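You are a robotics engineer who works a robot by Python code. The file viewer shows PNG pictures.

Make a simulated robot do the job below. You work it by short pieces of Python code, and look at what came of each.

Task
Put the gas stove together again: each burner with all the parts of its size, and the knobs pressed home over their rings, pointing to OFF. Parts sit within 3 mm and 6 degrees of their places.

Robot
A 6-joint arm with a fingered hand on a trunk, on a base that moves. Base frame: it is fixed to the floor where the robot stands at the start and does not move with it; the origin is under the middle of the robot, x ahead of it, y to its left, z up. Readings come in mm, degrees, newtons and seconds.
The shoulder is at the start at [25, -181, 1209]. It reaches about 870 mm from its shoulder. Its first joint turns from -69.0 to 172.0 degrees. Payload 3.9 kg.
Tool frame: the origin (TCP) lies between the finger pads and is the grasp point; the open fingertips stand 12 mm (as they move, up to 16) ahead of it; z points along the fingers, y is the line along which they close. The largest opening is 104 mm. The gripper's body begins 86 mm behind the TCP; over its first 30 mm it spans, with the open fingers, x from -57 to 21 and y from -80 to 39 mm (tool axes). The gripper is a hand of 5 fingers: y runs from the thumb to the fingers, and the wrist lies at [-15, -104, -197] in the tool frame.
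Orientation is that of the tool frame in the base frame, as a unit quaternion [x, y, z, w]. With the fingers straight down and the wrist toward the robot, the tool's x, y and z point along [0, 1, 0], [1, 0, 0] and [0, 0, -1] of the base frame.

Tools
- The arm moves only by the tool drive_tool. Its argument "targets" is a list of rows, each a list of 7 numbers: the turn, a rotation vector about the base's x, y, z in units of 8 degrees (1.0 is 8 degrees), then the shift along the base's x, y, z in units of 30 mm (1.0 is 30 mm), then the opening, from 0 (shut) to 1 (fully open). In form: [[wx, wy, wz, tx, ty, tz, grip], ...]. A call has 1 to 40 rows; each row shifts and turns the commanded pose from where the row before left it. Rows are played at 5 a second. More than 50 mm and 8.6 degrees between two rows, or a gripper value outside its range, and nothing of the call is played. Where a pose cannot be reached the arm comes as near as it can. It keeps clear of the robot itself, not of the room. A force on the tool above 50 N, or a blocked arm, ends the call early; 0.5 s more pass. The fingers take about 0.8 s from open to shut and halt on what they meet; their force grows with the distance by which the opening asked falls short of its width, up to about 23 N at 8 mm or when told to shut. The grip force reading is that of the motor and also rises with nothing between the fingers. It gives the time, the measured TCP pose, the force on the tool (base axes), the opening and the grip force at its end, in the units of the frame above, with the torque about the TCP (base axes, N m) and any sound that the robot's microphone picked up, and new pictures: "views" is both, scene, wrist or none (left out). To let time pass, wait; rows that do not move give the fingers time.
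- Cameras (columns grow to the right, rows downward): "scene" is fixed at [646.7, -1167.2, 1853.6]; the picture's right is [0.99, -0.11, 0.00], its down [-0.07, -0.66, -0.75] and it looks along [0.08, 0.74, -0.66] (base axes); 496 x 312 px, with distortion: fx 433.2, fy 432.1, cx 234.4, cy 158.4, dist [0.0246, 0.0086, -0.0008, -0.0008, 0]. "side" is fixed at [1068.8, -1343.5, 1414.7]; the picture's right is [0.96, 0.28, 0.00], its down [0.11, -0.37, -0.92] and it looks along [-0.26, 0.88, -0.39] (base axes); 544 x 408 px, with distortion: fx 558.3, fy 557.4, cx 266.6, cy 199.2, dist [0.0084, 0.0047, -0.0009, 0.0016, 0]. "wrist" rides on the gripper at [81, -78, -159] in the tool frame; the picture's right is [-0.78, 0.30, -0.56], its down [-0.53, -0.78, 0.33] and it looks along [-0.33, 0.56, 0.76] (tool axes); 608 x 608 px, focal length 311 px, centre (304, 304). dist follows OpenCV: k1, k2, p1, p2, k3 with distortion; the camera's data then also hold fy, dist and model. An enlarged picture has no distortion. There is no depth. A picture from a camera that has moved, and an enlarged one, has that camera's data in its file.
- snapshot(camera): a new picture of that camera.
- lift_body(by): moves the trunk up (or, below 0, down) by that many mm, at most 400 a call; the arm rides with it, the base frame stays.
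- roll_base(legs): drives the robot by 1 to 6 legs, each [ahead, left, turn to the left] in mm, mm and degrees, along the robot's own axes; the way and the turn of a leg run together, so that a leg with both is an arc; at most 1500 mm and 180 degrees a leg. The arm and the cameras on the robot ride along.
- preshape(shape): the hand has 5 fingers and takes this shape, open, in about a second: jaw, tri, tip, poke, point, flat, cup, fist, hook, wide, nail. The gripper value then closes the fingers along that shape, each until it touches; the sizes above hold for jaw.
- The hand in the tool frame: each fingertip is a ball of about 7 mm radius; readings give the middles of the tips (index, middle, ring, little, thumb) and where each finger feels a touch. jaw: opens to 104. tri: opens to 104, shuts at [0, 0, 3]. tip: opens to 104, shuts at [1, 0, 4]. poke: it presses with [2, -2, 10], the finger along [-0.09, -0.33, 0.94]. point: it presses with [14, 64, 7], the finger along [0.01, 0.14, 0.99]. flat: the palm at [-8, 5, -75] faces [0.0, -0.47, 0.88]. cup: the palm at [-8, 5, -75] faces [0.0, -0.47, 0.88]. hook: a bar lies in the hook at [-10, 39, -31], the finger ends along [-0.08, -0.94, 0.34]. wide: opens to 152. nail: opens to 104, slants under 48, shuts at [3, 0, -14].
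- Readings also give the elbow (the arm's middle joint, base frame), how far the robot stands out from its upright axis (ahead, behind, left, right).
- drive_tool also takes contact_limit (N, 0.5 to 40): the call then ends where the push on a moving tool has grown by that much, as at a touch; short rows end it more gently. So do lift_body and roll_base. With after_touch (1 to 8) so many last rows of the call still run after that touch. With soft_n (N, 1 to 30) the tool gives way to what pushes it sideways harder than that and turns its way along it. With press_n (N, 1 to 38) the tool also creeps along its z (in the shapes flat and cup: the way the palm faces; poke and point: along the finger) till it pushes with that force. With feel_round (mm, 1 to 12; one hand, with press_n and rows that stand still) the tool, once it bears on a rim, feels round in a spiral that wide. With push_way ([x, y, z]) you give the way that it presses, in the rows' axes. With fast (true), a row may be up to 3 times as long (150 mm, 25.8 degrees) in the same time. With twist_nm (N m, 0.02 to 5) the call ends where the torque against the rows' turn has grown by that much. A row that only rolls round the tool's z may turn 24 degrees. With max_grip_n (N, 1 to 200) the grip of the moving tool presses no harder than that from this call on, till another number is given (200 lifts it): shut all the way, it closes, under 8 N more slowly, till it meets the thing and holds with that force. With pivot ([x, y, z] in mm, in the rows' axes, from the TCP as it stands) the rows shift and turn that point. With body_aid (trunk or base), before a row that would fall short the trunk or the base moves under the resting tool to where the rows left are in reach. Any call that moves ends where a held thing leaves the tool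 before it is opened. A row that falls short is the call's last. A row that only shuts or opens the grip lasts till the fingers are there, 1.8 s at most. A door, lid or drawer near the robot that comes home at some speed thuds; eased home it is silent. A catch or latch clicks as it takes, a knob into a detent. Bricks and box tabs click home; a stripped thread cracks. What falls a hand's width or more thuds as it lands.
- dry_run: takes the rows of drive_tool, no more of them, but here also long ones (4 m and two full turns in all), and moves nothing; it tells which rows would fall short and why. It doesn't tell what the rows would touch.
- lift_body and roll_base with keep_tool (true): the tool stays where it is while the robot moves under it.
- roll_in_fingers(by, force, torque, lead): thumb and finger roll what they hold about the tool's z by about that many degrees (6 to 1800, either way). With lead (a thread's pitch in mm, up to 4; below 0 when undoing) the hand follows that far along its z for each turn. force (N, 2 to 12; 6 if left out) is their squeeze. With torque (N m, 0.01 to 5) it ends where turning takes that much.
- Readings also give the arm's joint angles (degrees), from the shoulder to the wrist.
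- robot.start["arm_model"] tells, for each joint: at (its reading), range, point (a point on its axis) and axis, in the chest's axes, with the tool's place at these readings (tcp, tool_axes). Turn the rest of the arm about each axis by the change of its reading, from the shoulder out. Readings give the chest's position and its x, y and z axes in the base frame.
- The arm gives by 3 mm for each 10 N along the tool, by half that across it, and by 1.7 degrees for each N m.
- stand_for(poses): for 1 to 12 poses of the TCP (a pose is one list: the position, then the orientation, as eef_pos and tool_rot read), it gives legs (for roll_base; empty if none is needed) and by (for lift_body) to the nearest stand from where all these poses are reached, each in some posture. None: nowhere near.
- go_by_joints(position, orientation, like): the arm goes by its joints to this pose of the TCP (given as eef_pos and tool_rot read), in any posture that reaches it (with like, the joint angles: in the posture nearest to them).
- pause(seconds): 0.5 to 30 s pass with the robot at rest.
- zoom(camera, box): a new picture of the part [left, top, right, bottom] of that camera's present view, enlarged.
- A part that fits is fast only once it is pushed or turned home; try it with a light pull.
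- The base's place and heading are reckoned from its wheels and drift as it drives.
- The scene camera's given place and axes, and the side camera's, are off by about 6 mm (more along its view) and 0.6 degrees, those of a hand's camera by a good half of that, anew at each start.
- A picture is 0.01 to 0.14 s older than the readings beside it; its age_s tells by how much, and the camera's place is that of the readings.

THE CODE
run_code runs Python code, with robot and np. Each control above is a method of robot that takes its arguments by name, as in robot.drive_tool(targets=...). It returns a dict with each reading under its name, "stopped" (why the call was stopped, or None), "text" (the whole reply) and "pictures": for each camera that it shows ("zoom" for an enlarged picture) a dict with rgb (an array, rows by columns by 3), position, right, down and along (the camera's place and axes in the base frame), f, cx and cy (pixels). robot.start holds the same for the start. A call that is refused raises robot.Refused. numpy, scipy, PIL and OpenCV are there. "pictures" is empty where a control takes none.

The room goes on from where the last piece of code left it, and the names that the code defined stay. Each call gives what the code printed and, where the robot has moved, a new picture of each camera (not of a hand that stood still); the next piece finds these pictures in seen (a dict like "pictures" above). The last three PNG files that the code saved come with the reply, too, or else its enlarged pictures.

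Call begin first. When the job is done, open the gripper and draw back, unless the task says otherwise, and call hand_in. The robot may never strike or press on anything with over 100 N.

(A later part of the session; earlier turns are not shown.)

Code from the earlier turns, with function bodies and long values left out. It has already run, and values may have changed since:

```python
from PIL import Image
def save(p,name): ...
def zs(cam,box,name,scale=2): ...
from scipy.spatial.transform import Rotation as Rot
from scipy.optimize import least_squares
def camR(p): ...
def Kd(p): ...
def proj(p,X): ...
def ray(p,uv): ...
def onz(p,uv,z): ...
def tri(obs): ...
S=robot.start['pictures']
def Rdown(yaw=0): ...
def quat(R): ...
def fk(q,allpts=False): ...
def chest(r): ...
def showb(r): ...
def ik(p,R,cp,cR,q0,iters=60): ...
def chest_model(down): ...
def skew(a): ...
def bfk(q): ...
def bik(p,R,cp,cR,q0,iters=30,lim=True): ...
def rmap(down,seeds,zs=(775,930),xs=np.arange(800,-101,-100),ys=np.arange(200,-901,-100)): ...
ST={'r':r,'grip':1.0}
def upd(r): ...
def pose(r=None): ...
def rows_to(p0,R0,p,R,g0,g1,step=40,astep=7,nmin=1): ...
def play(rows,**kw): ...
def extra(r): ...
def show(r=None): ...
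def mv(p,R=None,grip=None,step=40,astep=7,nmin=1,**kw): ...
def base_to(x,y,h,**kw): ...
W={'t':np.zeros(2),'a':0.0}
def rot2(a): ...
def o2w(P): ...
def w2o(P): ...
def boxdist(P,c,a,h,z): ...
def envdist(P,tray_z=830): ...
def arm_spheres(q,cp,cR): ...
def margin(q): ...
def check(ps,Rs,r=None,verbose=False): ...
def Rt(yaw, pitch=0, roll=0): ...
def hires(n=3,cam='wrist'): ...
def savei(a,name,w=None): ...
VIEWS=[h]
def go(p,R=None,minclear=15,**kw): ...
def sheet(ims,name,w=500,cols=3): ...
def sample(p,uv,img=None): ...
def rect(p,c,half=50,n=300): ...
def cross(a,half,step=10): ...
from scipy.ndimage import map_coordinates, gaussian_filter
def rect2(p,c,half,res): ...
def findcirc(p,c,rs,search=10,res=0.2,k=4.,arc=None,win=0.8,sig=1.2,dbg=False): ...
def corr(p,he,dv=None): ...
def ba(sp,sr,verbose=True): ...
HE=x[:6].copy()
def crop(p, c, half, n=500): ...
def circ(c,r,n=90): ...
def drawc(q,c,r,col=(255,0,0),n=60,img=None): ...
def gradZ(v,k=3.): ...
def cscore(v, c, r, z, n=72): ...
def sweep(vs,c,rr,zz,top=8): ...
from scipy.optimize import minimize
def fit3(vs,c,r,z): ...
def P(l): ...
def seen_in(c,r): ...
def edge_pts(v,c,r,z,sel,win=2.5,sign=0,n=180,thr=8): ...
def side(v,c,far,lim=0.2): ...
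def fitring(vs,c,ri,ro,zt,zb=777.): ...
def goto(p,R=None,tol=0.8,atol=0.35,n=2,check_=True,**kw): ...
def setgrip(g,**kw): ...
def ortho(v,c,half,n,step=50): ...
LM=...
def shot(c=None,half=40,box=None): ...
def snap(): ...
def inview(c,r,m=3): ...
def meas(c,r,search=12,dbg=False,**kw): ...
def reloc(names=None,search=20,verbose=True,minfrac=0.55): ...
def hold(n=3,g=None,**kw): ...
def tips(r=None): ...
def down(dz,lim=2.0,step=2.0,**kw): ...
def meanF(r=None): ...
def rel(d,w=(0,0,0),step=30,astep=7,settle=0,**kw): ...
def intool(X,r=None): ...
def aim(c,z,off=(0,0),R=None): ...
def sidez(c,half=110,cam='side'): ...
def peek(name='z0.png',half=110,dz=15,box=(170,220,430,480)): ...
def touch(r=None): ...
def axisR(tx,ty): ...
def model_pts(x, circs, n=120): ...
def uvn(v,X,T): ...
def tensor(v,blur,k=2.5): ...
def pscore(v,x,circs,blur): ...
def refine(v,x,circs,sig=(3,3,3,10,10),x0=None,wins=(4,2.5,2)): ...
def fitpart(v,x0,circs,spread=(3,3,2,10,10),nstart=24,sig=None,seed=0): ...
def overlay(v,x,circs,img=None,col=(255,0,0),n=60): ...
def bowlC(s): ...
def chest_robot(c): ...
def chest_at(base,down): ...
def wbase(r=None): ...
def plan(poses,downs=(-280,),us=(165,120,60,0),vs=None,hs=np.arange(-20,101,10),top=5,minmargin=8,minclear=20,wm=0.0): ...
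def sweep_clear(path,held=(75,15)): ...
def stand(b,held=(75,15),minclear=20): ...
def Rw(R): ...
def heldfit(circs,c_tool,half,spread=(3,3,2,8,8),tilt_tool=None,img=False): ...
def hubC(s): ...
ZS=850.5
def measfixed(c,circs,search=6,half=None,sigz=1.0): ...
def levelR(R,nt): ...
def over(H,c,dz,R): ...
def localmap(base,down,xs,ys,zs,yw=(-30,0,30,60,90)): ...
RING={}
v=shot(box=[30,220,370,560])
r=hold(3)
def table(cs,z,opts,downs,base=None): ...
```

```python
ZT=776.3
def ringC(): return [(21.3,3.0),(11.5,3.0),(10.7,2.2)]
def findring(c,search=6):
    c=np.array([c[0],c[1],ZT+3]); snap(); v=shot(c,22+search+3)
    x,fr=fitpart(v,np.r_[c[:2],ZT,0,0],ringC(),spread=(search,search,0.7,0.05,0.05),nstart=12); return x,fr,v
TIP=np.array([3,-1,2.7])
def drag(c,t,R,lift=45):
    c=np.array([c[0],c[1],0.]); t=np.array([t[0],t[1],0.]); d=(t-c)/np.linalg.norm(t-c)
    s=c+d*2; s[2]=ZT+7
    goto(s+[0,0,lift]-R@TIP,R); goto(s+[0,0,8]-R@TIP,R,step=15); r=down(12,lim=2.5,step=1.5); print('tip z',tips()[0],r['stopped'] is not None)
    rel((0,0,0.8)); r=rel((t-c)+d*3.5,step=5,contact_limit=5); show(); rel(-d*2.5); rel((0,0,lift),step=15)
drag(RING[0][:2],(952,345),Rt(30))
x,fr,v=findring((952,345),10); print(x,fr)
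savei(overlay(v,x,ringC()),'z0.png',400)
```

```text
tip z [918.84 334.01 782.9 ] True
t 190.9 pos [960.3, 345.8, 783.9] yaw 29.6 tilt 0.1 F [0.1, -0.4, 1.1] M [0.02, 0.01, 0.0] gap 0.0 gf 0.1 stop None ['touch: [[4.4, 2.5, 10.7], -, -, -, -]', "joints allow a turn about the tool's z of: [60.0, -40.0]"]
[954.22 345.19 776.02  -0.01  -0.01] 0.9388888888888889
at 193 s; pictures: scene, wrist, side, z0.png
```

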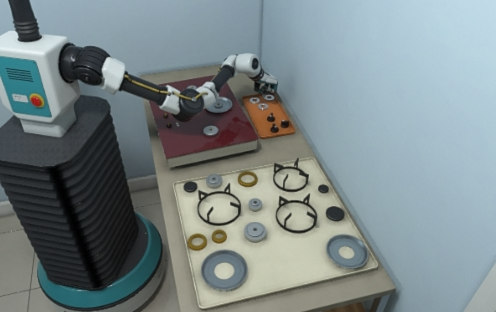

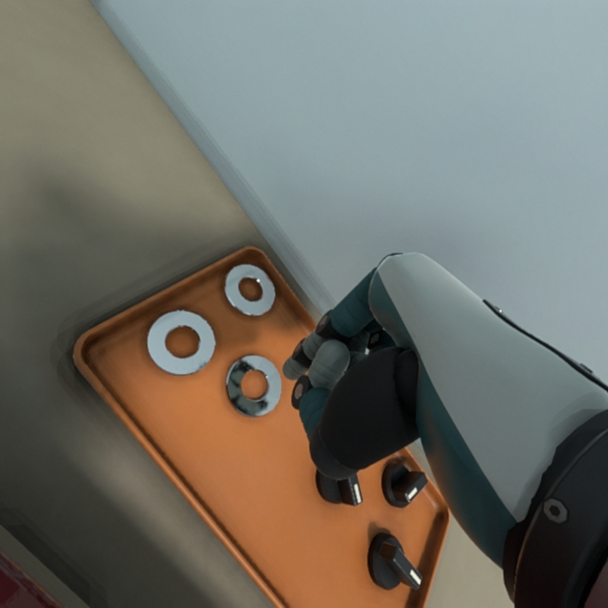

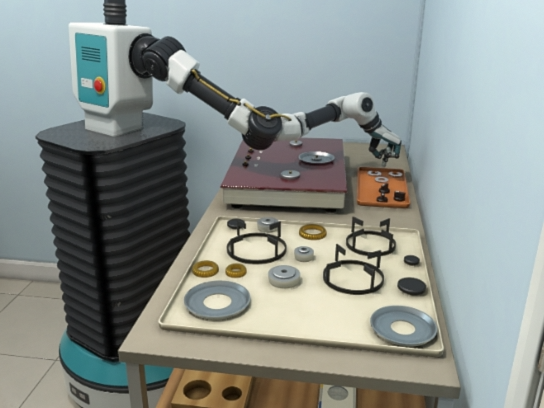

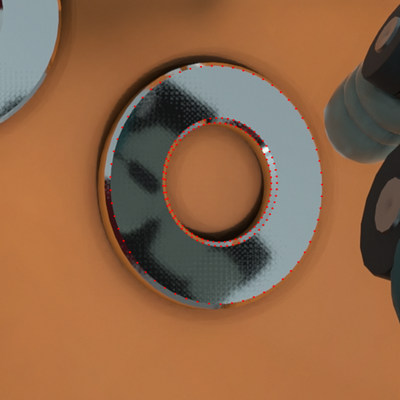

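```python
ring=x[:3].copy(); R=Rt(20)
goto((945,343,835),R); r=upd(robot.preshape(shape='nail')); ST['grip']=1; setgrip(0.46); r=hold(6); print(r['finger_gap'],r['fingertips'])
ft=np.array(r['fingertips']); mid=(ft[0]+ft[4])/2; print(mid)
NOFF=(1.3,-0.4)
goto(aim(ring,795,NOFF,R),R,step=15); 
def servo(findf,c,off,tol=0.6,n=3):
    for i in range(n+1):
        x,fr,v=findf(c); c=x[:3]; e=intool(c)[:2]-np.array(off); 
        if np.linalg.norm(e)<tol or i==n: break
        d=pose()[1]@np.r_[e,0]; d[2]=0; rel(d)
    print('servo',i,'err',e,'fr %.2f'%fr,'z %.1f'%c[2]); return c,v
ring,v=servo(findring,ring,NOFF)
goto(aim(ring,782,NOFF,R),R,step=6,n=0,contact_limit=3); ring,v=servo(findring,ring,NOFF); show()
peek(half=80,box=(220,280,380,440))
```

```text
48.0 [[1.7, 30.5, -14.1], [-9.0, -4.4, -47.1], [-25.2, -6.6, -55.2], [-37.5, -8.1, -62.5], [0.9, -32.2, -13.7]]
[  1.3   -0.85 -13.9 ]
servo 3 err [-1.68 -0.08] fr 0.88 z 776.9
servo 0 err [-0.15 -0.11] fr 0.85 z 776.0
t 202.7 pos [955.0, 342.8, 781.5] yaw 19.8 tilt 0.3 F [-0.2, 1.1, 0.4] M [0.01, -0.01, 0.02] gap 48.0 gf 0.1 stop None ["joints allow a turn about the tool's z of: [60.0, -50.0]"]
at 203 s; pictures: scene, wrist, side, z0.png
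```

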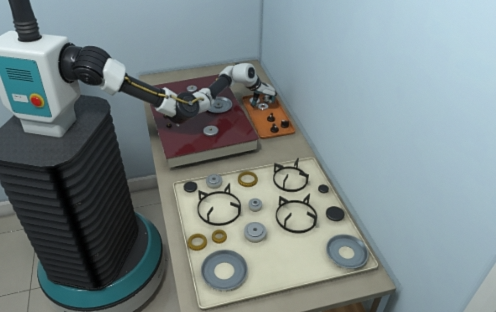

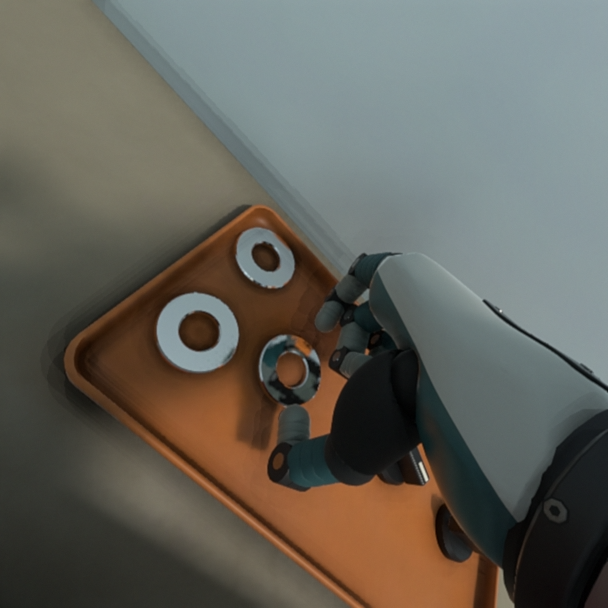

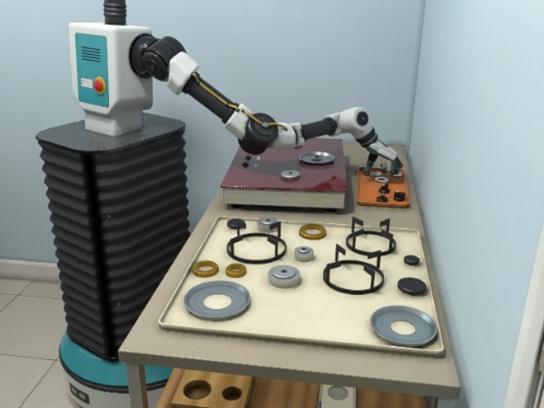

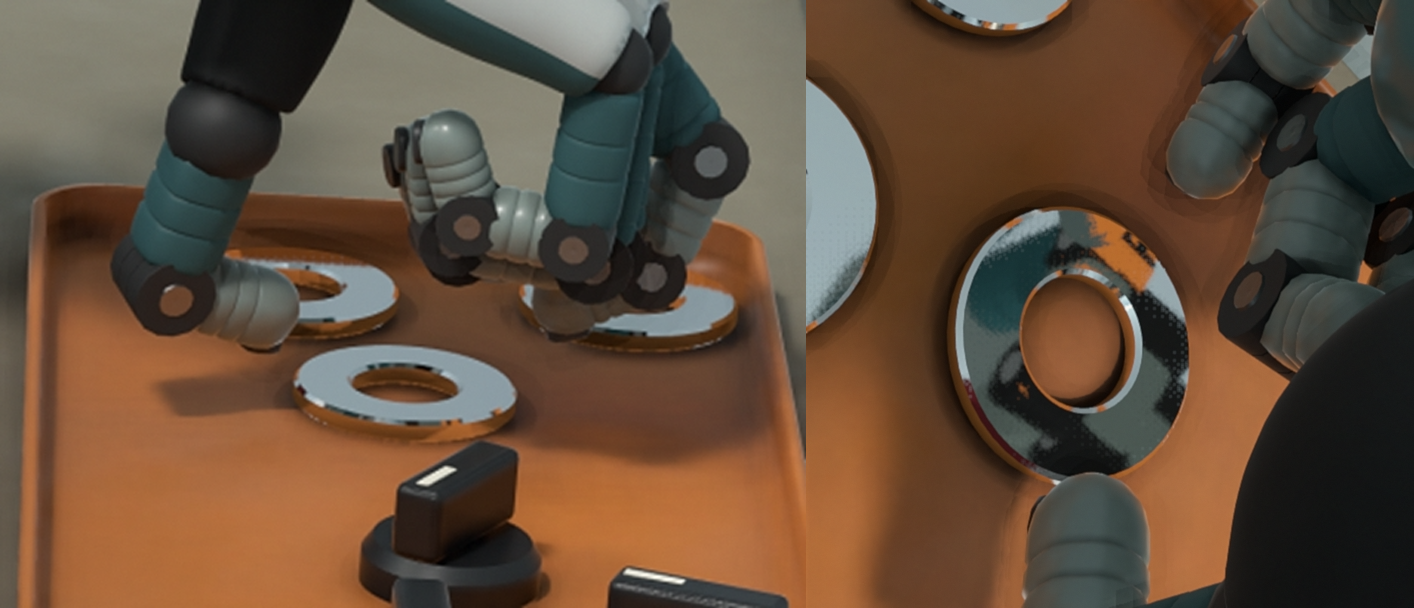

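```python
r=down(16,lim=2.5,step=1.5); show(); print(r['fingertips'])
r=hold(3,press_n=3); show()
x,fr,v=findring(ring); print(intool(x[:3]),fr)
r=play([[0]*6+[0.0]]*2,max_grip_n=5,press_n=3); show(); print(r['fingertips'])
r=rel((0,0,24),step=8); show(); print(r['fingertips'])
snap(); peek(half=80,box=(220,280,380,440))
```

```text
t 205.6 pos [954.4, 342.6, 769.2] yaw 19.8 tilt 0.3 F [-0.6, 0.0, 0.8] M [0.0, 0.02, 0.0] gap 47.5 gf 0.1 stop stopped in row 11: the force on the tool changed by as much as was asked; the commanded pose now lies on the row's line, as far along as the tool got ['touch: [-, -, -, -, [-3.2, -27.1, -6.0]]', "joints allow a turn about the tool's z of: [50.0, -50.0]", "stopped in row 11: the force on the tool changed by as much as was asked; the commanded pose now lies on the row's line, as far along as the tool got"]
[[1.7, 30.5, -14.1], [-9.0, -4.4, -47.1], [-25.2, -6.6, -55.2], [-37.5, -8.1, -62.5], [0.9, -32.2, -13.7]]
t 206.3 pos [954.2, 342.9, 769.2] yaw 19.8 tilt 0.2 F [0.5, 0.6, 2.3] M [-0.02, 0.05, 0.0] gap 47.8 gf 0.1 stop None ['mean force: [0.25, -0.56, 1.83]', 'touch: [[5.2, 28.2, -6.1], -, -, -, [-2.7, -25.8, -6.4]]', "joints allow a turn about the tool's z of: [50.0, -50.0]"]
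[ 2.18  0.01 -6.7 ] 0.8194444444444444
t 207.3 pos [955.7, 343.5, 767.5] yaw 19.8 tilt 0.2 F [-1.5, 0.3, 3.0] M [-0.02, 0.0, 0.01] gap 39.4 gf 4.6 stop None ['mean force: [0.04, -0.02, 2.43]', 'touch: [[0.3, 21.2, -7.9], -, -, -, [2.9, -22.4, -9.0]]', "joints allow a turn about the tool's z of: [50.0, -50.0]"]
[[2.3, 25.5, -13.6], [-9.3, -3.9, -49.9], [-24.5, -6.8, -58.2], [-36.3, -8.0, -63.8], [1.3, -26.1, -15.5]]
t 208.4 pos [955.4, 343.4, 789.2] yaw 19.8 tilt 0.2 F [0.6, 0.6, -0.4] M [0.0, 0.0, -0.01] gap 37.1 gf 3.3 stop None ['touch: [[-1.2, 21.9, -8.1], -, -, -, [4.6, -22.0, -7.4]]', "joints allow a turn about the tool's z of: [60.0, -50.0]"]
[[0.4, 25.6, -13.7], [-7.9, -3.0, -54.7], [-24.5, -6.2, -61.9], [-37.5, -5.8, -68.6], [1.3, -26.1, -15.5]]
at 208 s; pictures: scene, wrist, side, z0.png
```

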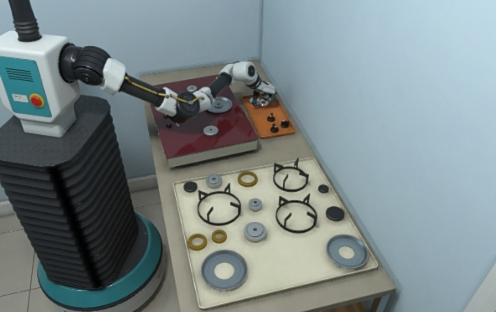

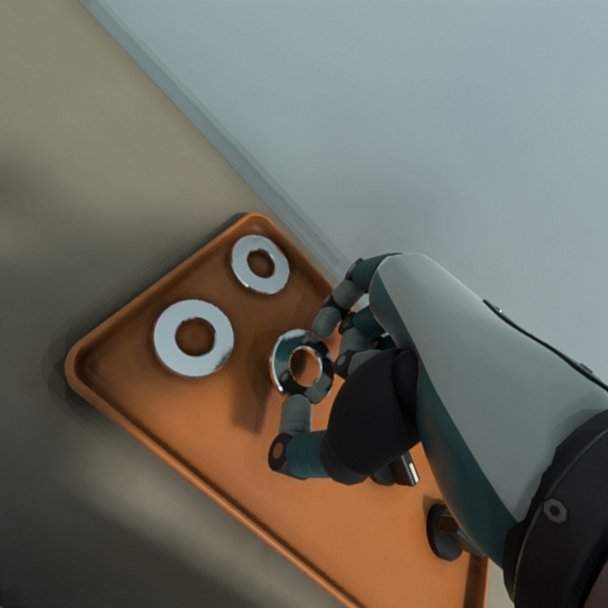

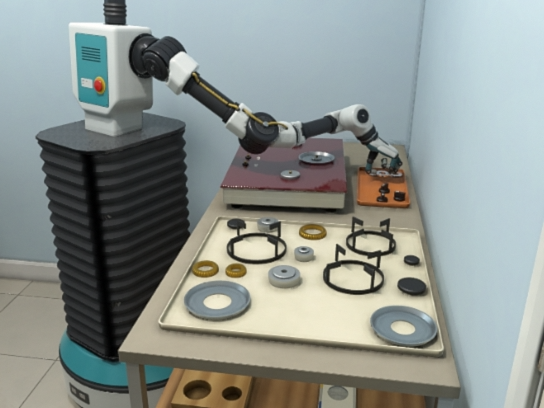

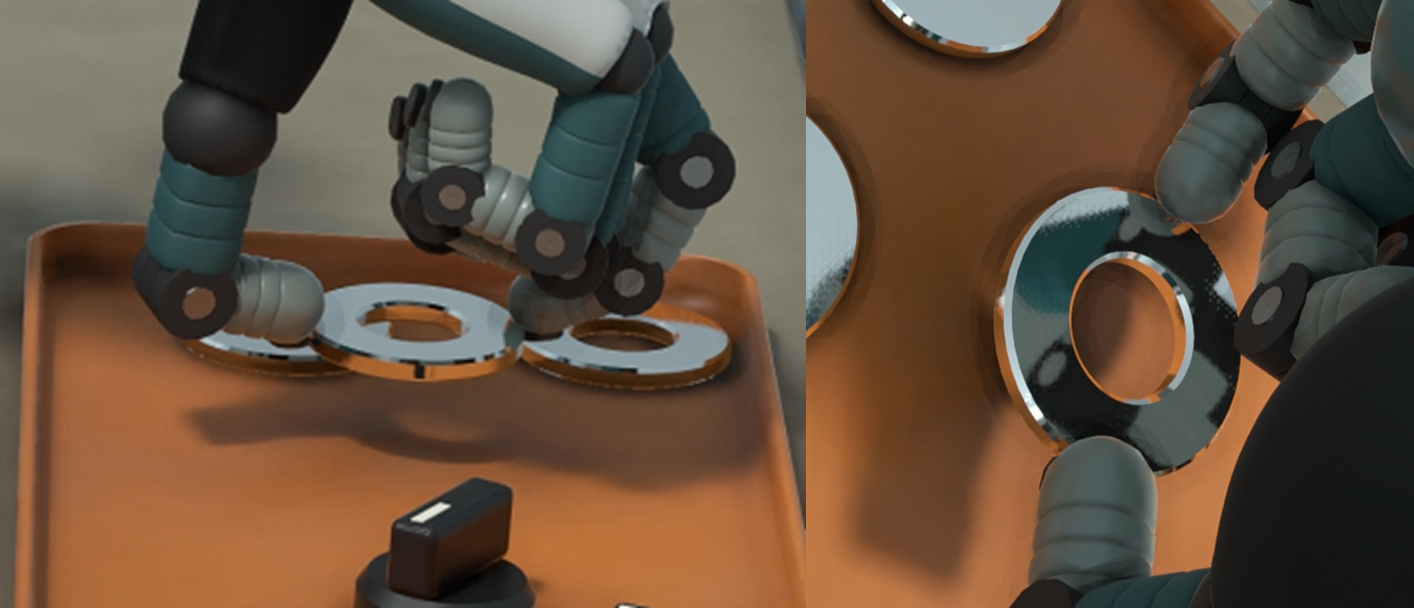

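```python
H=heldfit(ringC(),(1.5,0,-7),30,spread=(3,3,2,8,12))
p,R=pose(); go((p[0]-5,p[1],900),R,step=25); show()
for yaw in (20,45,70):
    print(yaw); plan([((c[0],c[1],z),Rt(yaw)) for c in [(519,308),(543,178)] for z in (900,845)],us=(165,100,40,-20,-80),top=2)
Image.new('RGB',(8,8)).save('n.png')
```

```text
held [ 2.29 -0.33 -8.9 ] tilt(world) 1.3 0.8 n_tool [-0.028, 0.003, -1.0] fr 0.70
t 210.0 pos [951.4, 341.9, 899.1] yaw 19.8 tilt 0.2 F [0.5, 0.6, -0.5] M [0.02, 0.02, 0.01] gap 37.1 gf 3.0 stop None ['touch: [[-0.5, 22.9, -7.9], -, -, -, [5.0, -21.6, -8.2]]', "joints allow a turn about the tool's z of: [70.0, -70.0]"]
20
[ -61. -143.   60. -280.] margin 19 clear 90 sing 100 [ 34.  11.   0.  88. -12. -88.  34.]
[ -89.   55.   50. -280.] margin 18 clear 90 sing 80 [ 17.  29.   0. 108.  10. -89.  34.]
45
[ -82.    5.   50. -280.] margin 23 clear 88 sing 91 [ 22.  28.   0. 105.  23. -84.  11.]
[ -68.  -94.   60. -280.] margin 23 clear 88 sing 95 [ 24.  27.   0. 101.  18. -84.  18.]
70
[ -82.    5.   50. -280.] margin 22 clear 88 sing 88 [ 24.  36.   0. 101.  46. -81. -11.]
[ -68.  -94.   60. -280.] margin 27 clear 88 sing 89 [ 24.  36.   0.  99.  41. -79.  -4.]
at 210 s; pictures: scene, wrist, side, n.png
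```

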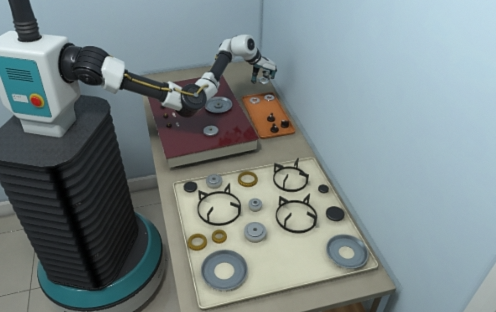

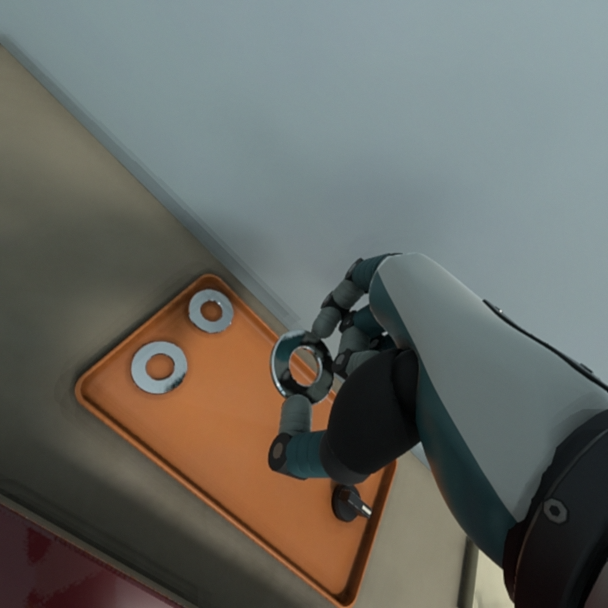

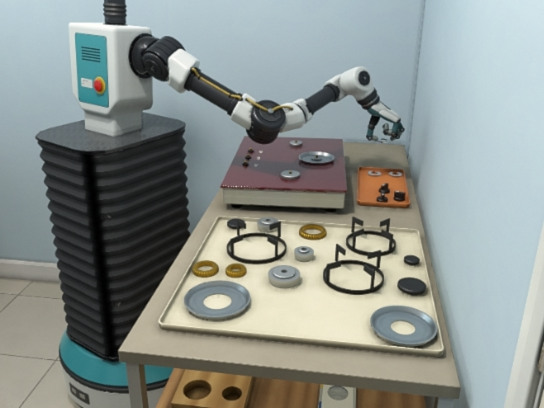

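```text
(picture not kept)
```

```python
o=plan([((c[0],c[1],z),Rt(35)) for c in [(519,308),(543,178)] for z in (900,845)],us=(165,100,40,0,-20),top=4)
b=[k for k in o if k[0]>-5][0]
stand(b,held=(65,0)); show()
```

```text
[  27. -333.   90. -280.] margin 20 clear 89 sing 75 [ 25.  35.   0.  90.   5. -88.  50.]
[  39. -281.   70. -280.] margin 19 clear 89 sing 73 [ 37.   4.   0.  85. -16. -86.  30.]
[  13. -234.   70. -280.] margin 19 clear 89 sing 101 [ 32.  12.   0.  93.  -8. -88.  31.]
[  20. -283.   80. -280.] margin 18 clear 89 sing 91 [ 29.  23.   0.  92.  -2. -89.  40.]
stand [  26.5 -336.5   89.7] u -21 sweep 31 -15 None gap 37.1 gf 3.4
t 214.1 pos [709.1, 135.5, 901.4] yaw 39.9 tilt 0.2 F [0.4, -0.3, -0.9] M [0.01, -0.01, -0.01] gap 37.1 gf 3.4 stop None ['touch: [[-0.9, 22.5, -7.7], -, -, -, [5.0, -22.6, -7.8]]']
at 214 s; pictures: scene, wrist, side
```

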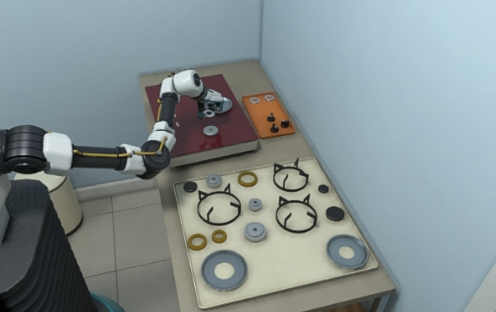

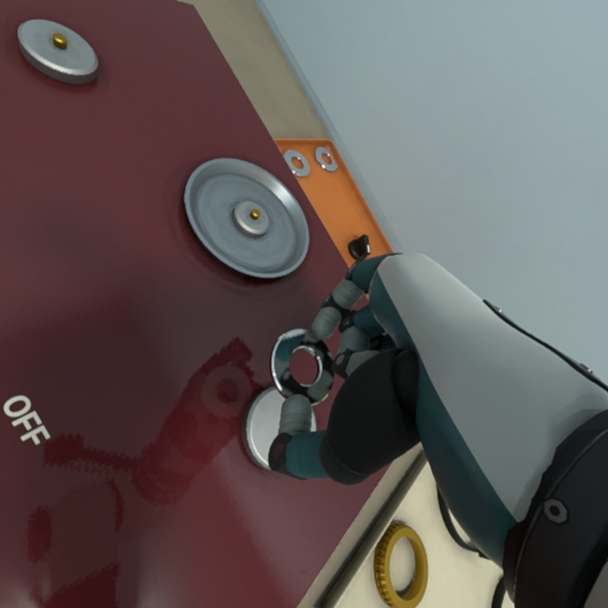

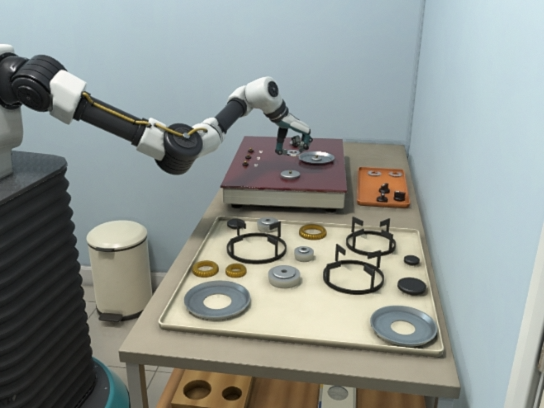

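```python
reloc(['hubS','hubM'],search=30)
c=w2o((519.1,307.8,ZS))
goto(c+[20,-45,35],Rw(Rt(35))); reloc(['k1','k2','k3','hubM'],search=10); c=w2o((519.1,307.8,ZS))
B1=shot(c+[0,0,6],18); B1b=shot(c+[25,0,0],50)
goto(c+[0,0,30]+[10,-25,0],Rw(Rt(20))); snap(); B2=shot(c+[0,0,6],18)
savei(np.hstack([B1['rgb'],B2['rgb'],B1b['rgb']]),'z0.png',1500)
o=findcirc(B1,c+[0,0,3.5],[9.8],4); xx_,s=fit3([B1,B2],o['c'],9.8,854); print(xx_,s)
P(sweep([B1,B2],xx_[:2],np.arange(2,12,.1),np.arange(847,870,0.2)))
```

```text
reloc ['hubS', 'hubM'] t [-6.1   0.34] a 1.52 res [0.48 0.48]
reloc ['k1', 'k2', 'k3', 'hubM'] t [-4.41 -3.22] a 1.70 res [1.15 1.91 2.   0.9 ]
[530.94 294.11   9.89 854.12] 0.357101030973208
[(3.7, 867.0, 0.54), (2.7, 868.0, 0.38), (9.9, 854.0, 0.36), (9.4, 859.6, 0.35), (10.2, 857.8, 0.35), (10.8, 856.6, 0.35), (4.9, 864.2, 0.31), (8.9, 860.8, 0.29)]
at 220 s; pictures: scene, wrist, side, z0.png
```

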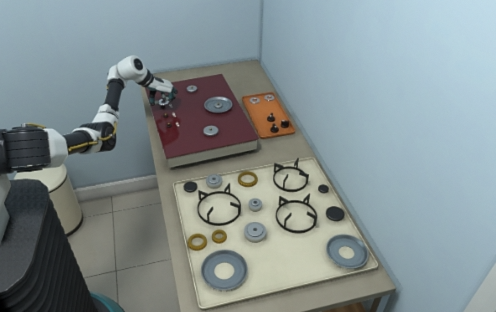

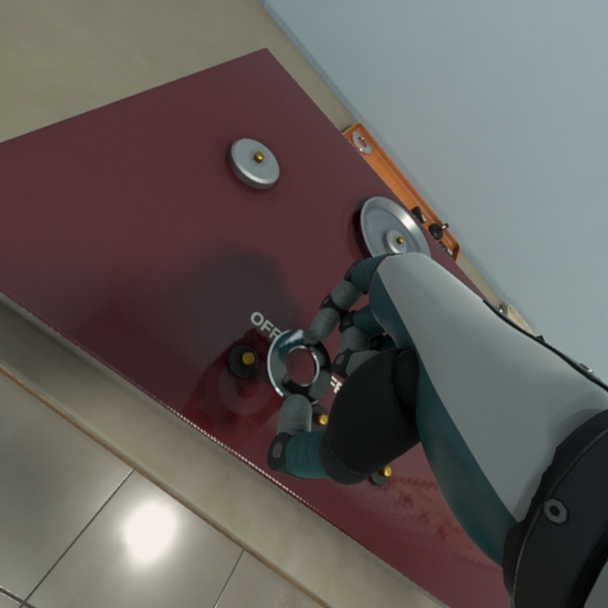

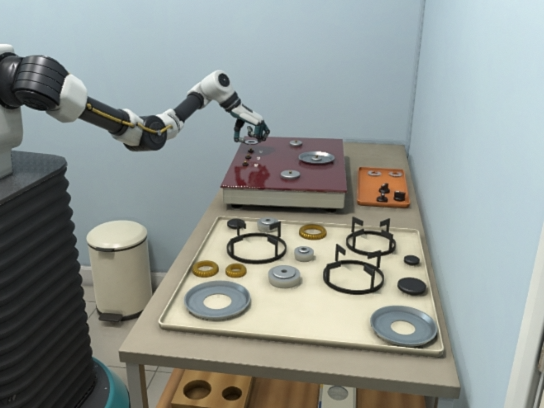

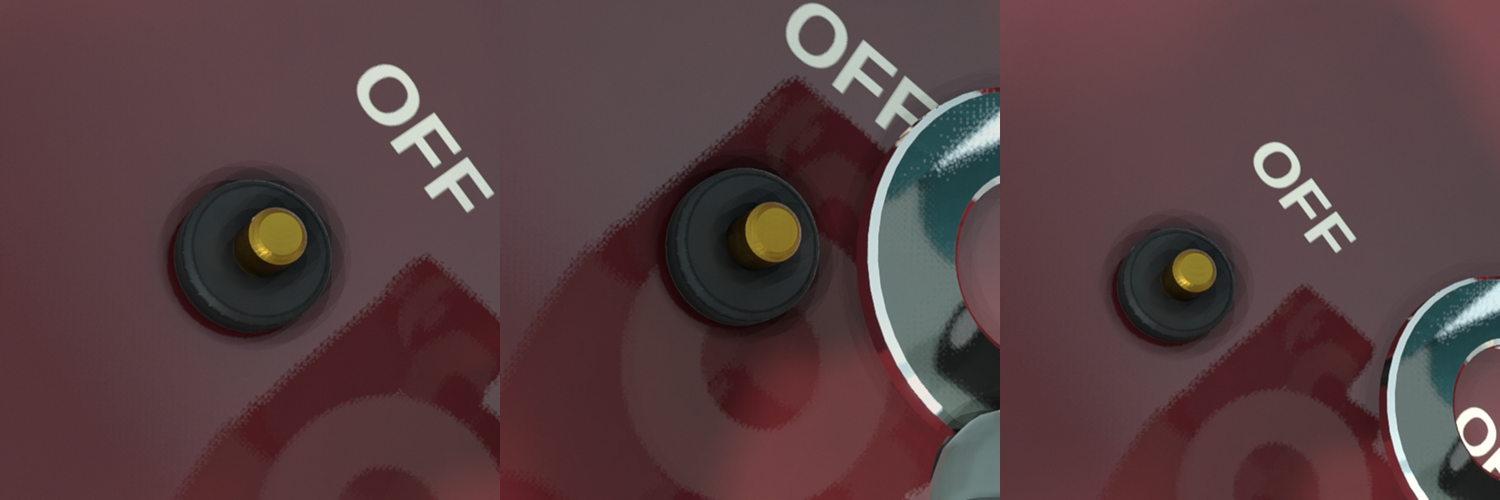

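```python
goto(c+[15,-10,32],Rw(Rt(85))); snap(); B3=shot(c+[0,0,6],18)
vs=[B1,B2,B3]
for r0,z0,rr in [(3.7,865,None),(9.9,854,None)]:
    best=max((fit3(vs,xx_[:2]+np.array(d),r0,z0+dz) for d in [(0,0),(1,0),(0,1),(-1,0),(0,-1)] for dz in (-1.5,1)),key=lambda t:t[1]); print(best)
P(sweep(vs,best[0][:2],np.arange(2,12,.1),np.arange(847,870,0.2)))
H=heldfit(ringC(),H['ct'],30,spread=(2,2,2,6,8),tilt_tool=H['nt'])
savei(np.hstack([B3['rgb'],overlay(H['v'],H['x'],ringC())]),'z0.png',1000)
```

```text
(array([533.67, 294.73,   3.68, 860.4 ]), np.float64(0.6270783003655113))
(array([531.92, 294.42,   9.96, 851.78]), np.float64(0.31740769169320765))
[(3.8, 864.8, 0.43), (10.3, 855.4, 0.31), (10.0, 851.8, 0.31), (11.0, 854.2, 0.29), (9.5, 857.2, 0.29), (2.9, 866.4, 0.29), (4.3, 863.8, 0.29), (11.6, 852.8, 0.28)]
held [ 3.28  0.19 -4.79] tilt(world) -0.7 -1.8 n_tool [0.038, 0.011, -0.999] fr 0.75
at 224 s; pictures: scene, wrist, side, z0.png
```

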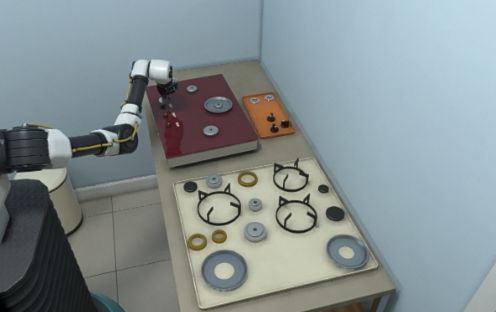

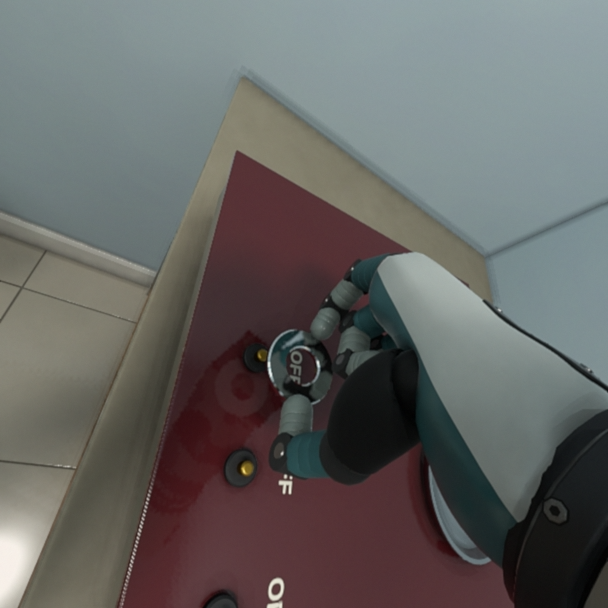

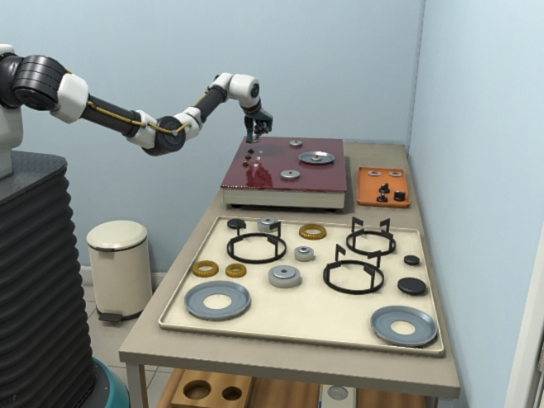

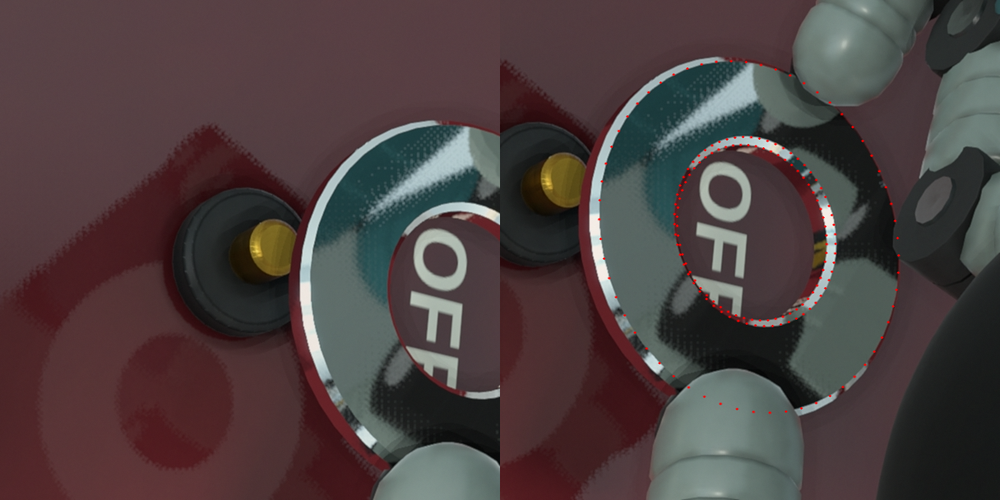

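```python
M=[]
for v in VIEWS:
    p,R=pose(v['r']); M.append(np.r_[(v['position']-p)@R,Rot.from_matrix(camR(v)@R).as_rotvec()])
M=np.array(M); print(M[:,:3].T)
CT=np.median(M[:,:3],0); CR=Rot.from_rotvec(M[1:,3:]).mean().as_matrix()  # rows: cam axes in tool
raw=dict(position=CT,right=CR[0],down=CR[1],along=CR[2]); cc=corr(raw,HE); CT2=cc['position']; CR2=camR(cc); print(CT,CT2)
def vpose(v):
    R=camR(v).T@CR2; return v['position']-R@CT2,R
print(vpose(H['v'])[0],pose()[0])
for v in vs:
    a=findcirc(v,np.r_[xx_[:2],854],[9.9],4,k=1.5); b=findcirc(v,np.r_[xx_[:2],863],[3.68],5)
    o=v['position']; 
    zs_=np.arange(855,872,0.1); d=[np.linalg.norm((o+(b['c']-o)*(z-o[2])/(863-o[2]))[:2]-a['c'][:2]) for z in zs_]
    print(a['c'],round(a['r'],2),round(a['frac'],2),b['c'],round(b['r'],2),'dz',zs_[np.argmin(d)]-854,round(min(d),2),vpose(v)[0])
v=H['v']; p,R=vpose(v)
for rs_ in (np.arange(20,23,.2),np.arange(10,12.5,.2)):
    o=findcirc(v,p+R@np.array([2,0,-10.]),rs_,5); print((o['c']-p)@R,o['r'],o['frac'])
```

```text
[[  81.94   82.79   83.12   81.07   81.31   82.7    82.04   80.13   81.51]
 [ -78.37  -76.69  -79.6   -77.73  -77.72  -77.24  -79.67  -77.74  -76.42]
 [-157.14 -157.64 -158.72 -159.99 -159.06 -159.32 -157.99 -158.43 -158.48]]
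[  81.94  -77.73 -158.48] [  81.57  -72.65 -158.31]
[549.59 285.39 882.25] [550.2 285.6 883.8]
[533.39 294.76 854.  ] 9.67 0.79 [532.73 294.68 863.  ] 3.76 dz 7.600000000001501 0.08 [553.8  246.82 886.92]
[533.33 295.71 854.  ] 9.88 0.79 [532.31 296.03 863.  ] 3.76 dz 6.9000000000013415 0.04 [542.52 271.45 879.19]
[533.45 294.48 854.  ] 9.82 0.74 [532.77 293.67 863.  ] 3.77 dz 7.20000000000141 0.09 [549.59 285.39 882.25]
[ 3.6  -0.34 -9.99] 22.004541774169574 0.7222222222222222
[ 3.16  0.21 -9.99] 11.601845999822379 0.9166666666666666
at 224 s; pictures: none, as the robot has not moved
```

```python
p,R=pose(robot.start); CT=(S['wrist']['position']-p)@R; print(CT)
CT=np.array([81.,-78.,-159.])*0.5+CT*0.5
cc=corr(dict(position=CT,right=CR[0],down=CR[1],along=CR[2]),HE); CT2=cc['position']; CR2=camR(cc)
def stemC(): return [(9.85,3.8),(3.75,11.1),(2.75,12.1)]
def heldfit(circs,c_tool,half,spread=(3,3,2,8,8),tilt_tool=None,sig=None,v=None):
    if v is None:
        p,R=vpose(snap()); v=shot(p+R@np.array(c_tool,float),half)
    p,R=vpose(v); c0=p+R@np.array(c_tool,float)
    nz=R@(np.array([0,0,-1.]) if tilt_tool is None else tilt_tool); t0=np.degrees([-np.arcsin(nz[1]),np.arcsin(nz[0])])
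    x,fr=fitpart(v,np.r_[c0,t0],circs,spread=spread,sig=sig); nt=R.T@axisR(*x[3:])[:,2]; ct=(x[:3]-p)@R
    print('held',ct,'tilt(world) %.1f %.1f'%tuple(x[3:]),'n_tool',np.round(nt,3).tolist(),'fr %.2f'%fr)
    return dict(x=x,ct=ct,nt=nt,v=v,fr=fr,circs=circs)
stem=np.array([533.4,295.0,850.2])
def ringheld(ct): return heldfit(ringC(),(ct[0],ct[1],-8.3),30,spread=(3,3,0.7,3,4),sig=(5,5,0.4,2,2))
R=Rw(Rt(20)); H=ringheld((3.4,0)); 
goto(over(H,stem,25,R),R); goto(over(H,stem,8,R),R,step=6,n=1,contact_limit=3); show()
H=ringheld(H['ct']); v=H['v']
x,fr=fitpart(v,np.r_[stem,0,0],stemC(),spread=(4,4,0.5,.05,.05),sig=(5,5,.2,.05,.05)); print(x,fr,'ring-stem',H['x'][:3]-x[:3])
savei(overlay(v,H['x'],ringC(),overlay(v,x,stemC()),(0,255,0)),'z0.png')
```

```text
[  79.75  -77.65 -160.6 ]
held [ 1.15  0.38 -7.68] tilt(world) -0.7 -1.8 n_tool [0.038, 0.012, -0.999] fr 0.79
t 229.4 pos [534.9, 294.5, 850.0] yaw 18.4 tilt 0.5 F [-0.3, -0.4, 0.1] M [0.03, 0.0, -0.03] gap 35.8 gf 2.5 stop None ['touch: [[-1.2, 22.6, -7.3], -, -, -, [1.8, -20.8, -6.6]]', "joints allow a turn about the tool's z of: [10.0, -90.0]"]
held [ 1.09  0.49 -7.49] tilt(world) -2.8 -0.4 n_tool [0.044, 0.013, -0.999] fr 0.79
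[530.78 295.89 853.09  -0.     0.23] 0.7388888888888889 ring-stem [2.78 0.48 3.43]
at 229 s; pictures: scene, wrist, side, z0.png
```

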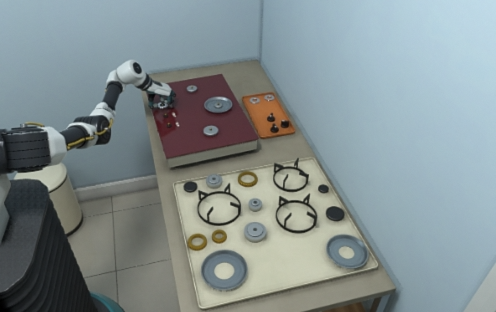

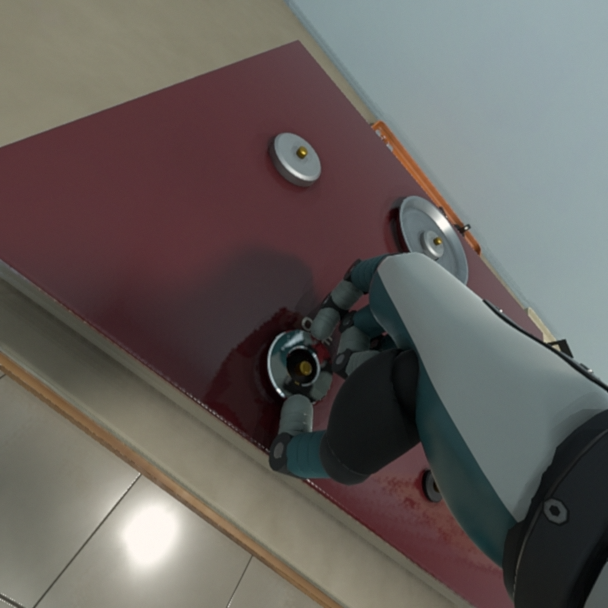

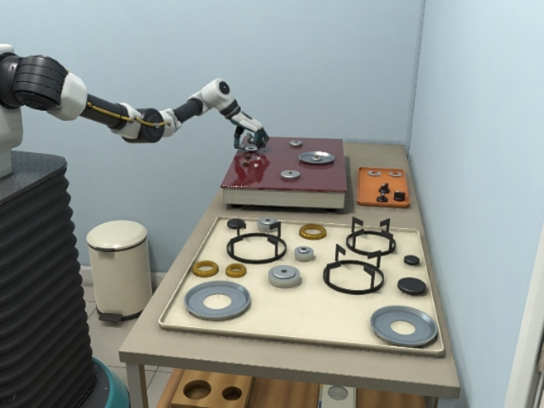

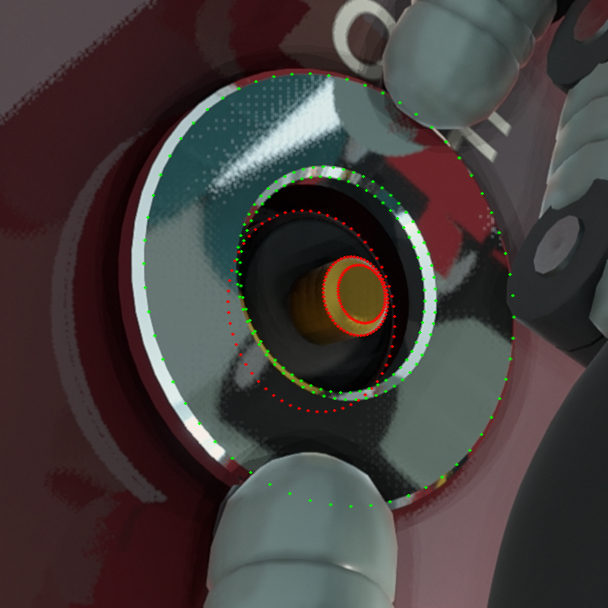

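```python
def refine(v,x,circs,sig=(3,3,3,10,10),x0=None,wins=(4,2.5,2)):
    x=np.array(x,float); x0=x.copy() if x0 is None else np.array(x0,float); sig=np.array(sig,float)
    if 'f32' not in v: v['f32']=gaussian_filter(v['rgb'].astype(np.float32),(0.8,0.8,0))
    for w in wins:
        uv,nn=uvn(v,*model_pts(x,circs)); d=np.arange(-w-1,w+1.01,0.25)
        I=sample(v,uv[:,None]+d[None,:,None]*nn[:,None],v['f32'])
        G=np.sqrt((np.gradient(gaussian_filter(I,(0,2,0)),axis=1)**2).mean(2))*4
        j=G.argmax(1); ii=np.arange(len(j)); Hh=v['rgb'].shape[0]
        ok=(G[ii,j]>1.2)&(j>2)&(j<len(d)-3)&((uv>5)&(uv<Hh-5)).all(1)
        E=uv+d[j][:,None]*nn
        def e(y): return ((proj(v,model_pts(y,circs)[0])-E)*nn).sum(1)[ok]
        def f(y):
            r_=e(y); return np.r_[np.sign(r_)*np.sqrt(np.log1p((r_/0.8)**2))*0.3,(y-x0)/sig]
        x=least_squares(f,x).x
    return x,(np.abs(e(x))<0.8).sum()/len(uv)
def fitpart(v,x0,circs,spread=(3,3,2,10,10),nstart=24,sig=None,seed=0):
    x0=np.array(x0,float); sp=np.array(spread,float); rs=np.random.RandomState(seed); sig=sp if sig is None else np.array(sig,float)
    C=[x0]+[x0+sp*rs.uniform(-1,1,5) for i in range(600)]
    C=sorted(C,key=lambda x:-pscore(v,x,circs,4))[:max(3,nstart//4)]; best=None
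    for c in C:
        x=c
        for blur,s in ((4,0.3),(1.2,0.1)):
            o=minimize(lambda y:-pscore(v,y,circs,blur)+0.004*(((y-x0)/sig)**2).sum()+0.05*(np.maximum(np.abs(y-x0)/sp-1,0)**2).sum(),x,method='Nelder-Mead',options=dict(initial_simplex=np.vstack([x,x+np.diag(sp*s)]),xatol=0.05,fatol=2e-3,maxfev=250)); x=o.x
        if best is None or o.fun<best[0]: best=(o.fun,x)
    return refine(v,best[1],circs,sig=sig,x0=x0)
ZS=850.7
H=heldfit(ringC(),(1.1,0.5,-7.8),30,spread=(3,3,1,4,4),sig=(5,5,0.5,3,3),v=v)
x,fr=fitpart(v,np.r_[stem[:2],ZS,0,0],stemC(),spread=(4,4,0.5,.05,.05),sig=(5,5,.3,.05,.05)); d=H['x'][:3]-x[:3]; print(x,fr,'ring-stem',d)
rel((-d[0],-d[1],0)); 
r=down(10,lim=2.5,step=1.0); show()
H=ringheld(H['ct']); v=H['v']
x,fr=fitpart(v,np.r_[stem[:2],ZS,0,0],stemC(),spread=(4,4,0.5,.05,.05),sig=(5,5,.3,.05,.05)); d=H['x'][:3]-x[:3]; print(x,fr,'ring-stem',d)
savei(overlay(v,H['x'],ringC(),overlay(v,x,stemC()),(0,255,0)),'z0.png')
```

```text
held [ 1.16  0.43 -7.61] tilt(world) -2.7 -0.3 n_tool [0.042, 0.013, -0.999] fr 0.81
[532.22 295.12 850.94  -0.    -0.01] 0.7277777777777777 ring-stem [1.26 1.29 5.7 ]
t 232.5 pos [533.8, 292.6, 843.1] yaw 18.4 tilt 0.3 F [0.2, -1.7, 1.3] M [-0.02, 0.01, -0.01] gap 35.9 gf 3.6 stop stopped in row 10: the force on the tool changed by as much as was asked; the commanded pose now lies on the row's line, as far along as the tool got ['touch: [[0.3, 21.4, -8.1], -, -, -, [0.0, -21.1, -7.0]]', "joints allow a turn about the tool's z of: [10.0, -90.0]", "stopped in row 10: the force on the tool changed by as much as was asked; the commanded pose now lies on the row's line, as far along as the tool got"]
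held [ 0.87  0.29 -8.4 ] tilt(world) -0.1 0.0 n_tool [-0.003, 0.004, -1.0] fr 0.65
[531.77 295.77 850.73  -0.    -0.  ] 0.7166666666666667 ring-stem [ 1.28 -0.32 -0.97]
at 232 s; pictures: scene, wrist, side, z0.png
```

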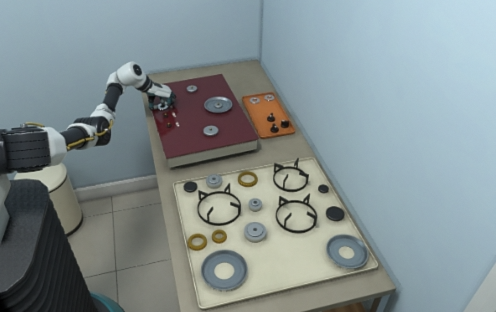

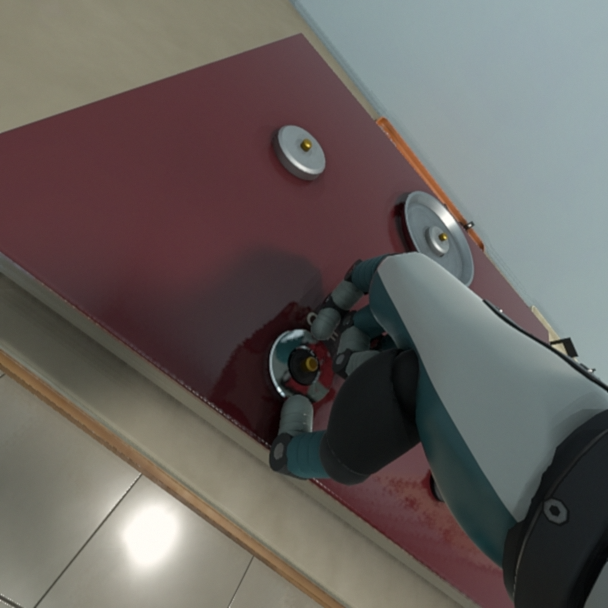

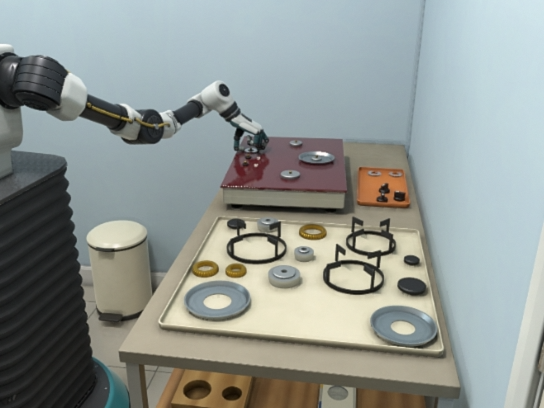

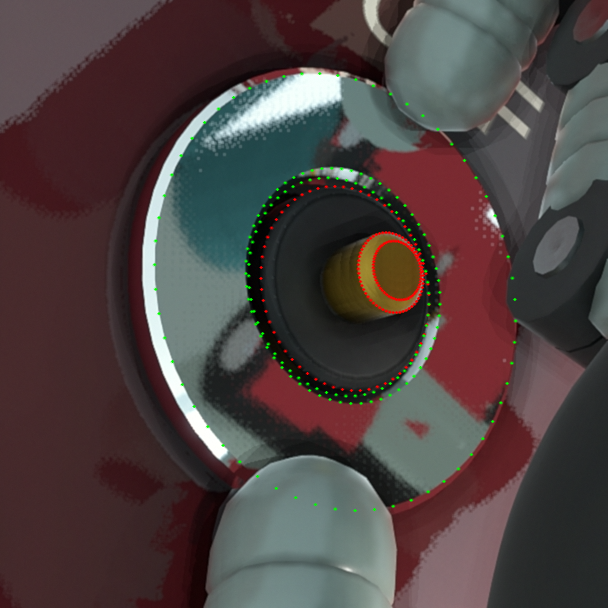

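```python
rel((0,0,0.7)); setgrip(0.46); hold(2); rel((0,0,12),step=4); rel((0,0,45),step=20)
x,fr,v0=(lambda c:(lambda v:(*fitpart(v,np.r_[c,0,0],ringC(),spread=(3,3,2,4,4)),v))((snap(),shot(c,30))[1]))(np.r_[stem[:2],ZS]); print('ring on stove',x,fr)
LM['r3']=(519.1,307.8,853.7,21.3)
def rpose(x,y,z,yaw):
    """pose given in the robot's own frame -> odometry frame"""
    b=ST['r']['robot x, y, heading']; p=rot2(b[2])@[x,y]+b[:2]; return np.array([p[0],p[1],z]),Rt(yaw+b[2])
goto(*rpose(560,-480,915,-35)); r=upd(robot.preshape(shape='poke')); ST['grip']=1
stand((150,136,69),held=(65,10)); show()
reloc(['hubS','hubM'],search=30)
LM['ring2']=(914.9,407.8,779.3,21.3); LM['ring3']=(983.5,419.3,779.3,21.3)
goto(w2o((930,370,870)),Rw(Rt(30))); reloc(['ring2','ring3'],search=20)
x,fr,v=findring(w2o(LM['ring2'][:3])); print(x,fr); PICK=np.array([941.,357.,0])
drag(x[:2],w2o(PICK),Rw(Rt(32)))
x,fr,v=findring(w2o(PICK),10); print(x,fr); ring=x[:3]
savei(np.hstack([v0['rgb'],overlay(v,x,ringC())]),'z0.png',700)
```

```text
ring on stove [532.61 293.56 850.39   0.13   0.18] 0.7333333333333333
stand [156.5 146.7  68.4] u 175 sweep -99 25 None gap 0.0 gf 0.1
t 246.3 pos [822.7, 466.2, 916.6] yaw 31.8 tilt 0.2 F [-0.1, 0.0, -0.2] M [0.01, 0.01, 0.04] gap 0.0 gf 0.1 stop None []
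reloc: nothing
reloc ['ring2', 'ring3'] t [ -2.16 -12.41] a 1.70 res [0.62 0.62]
[929.66 392.23 775.83  -0.     0.  ] 0.9777777777777777
tip z [931.28 389.   784.  ] True
t 259.0 pos [957.7, 331.9, 785.3] yaw 30.4 tilt 0.2 F [0.3, 0.2, 0.0] M [-0.01, -0.02, -0.01] gap 0.0 gf 0.1 stop None ["joints allow a turn about the tool's z of: [80.0, -50.0]"]
[957.8  338.69 776.66  -0.    -0.01] 0.9444444444444444
at 261 s; pictures: scene, wrist, side, z0.png
```

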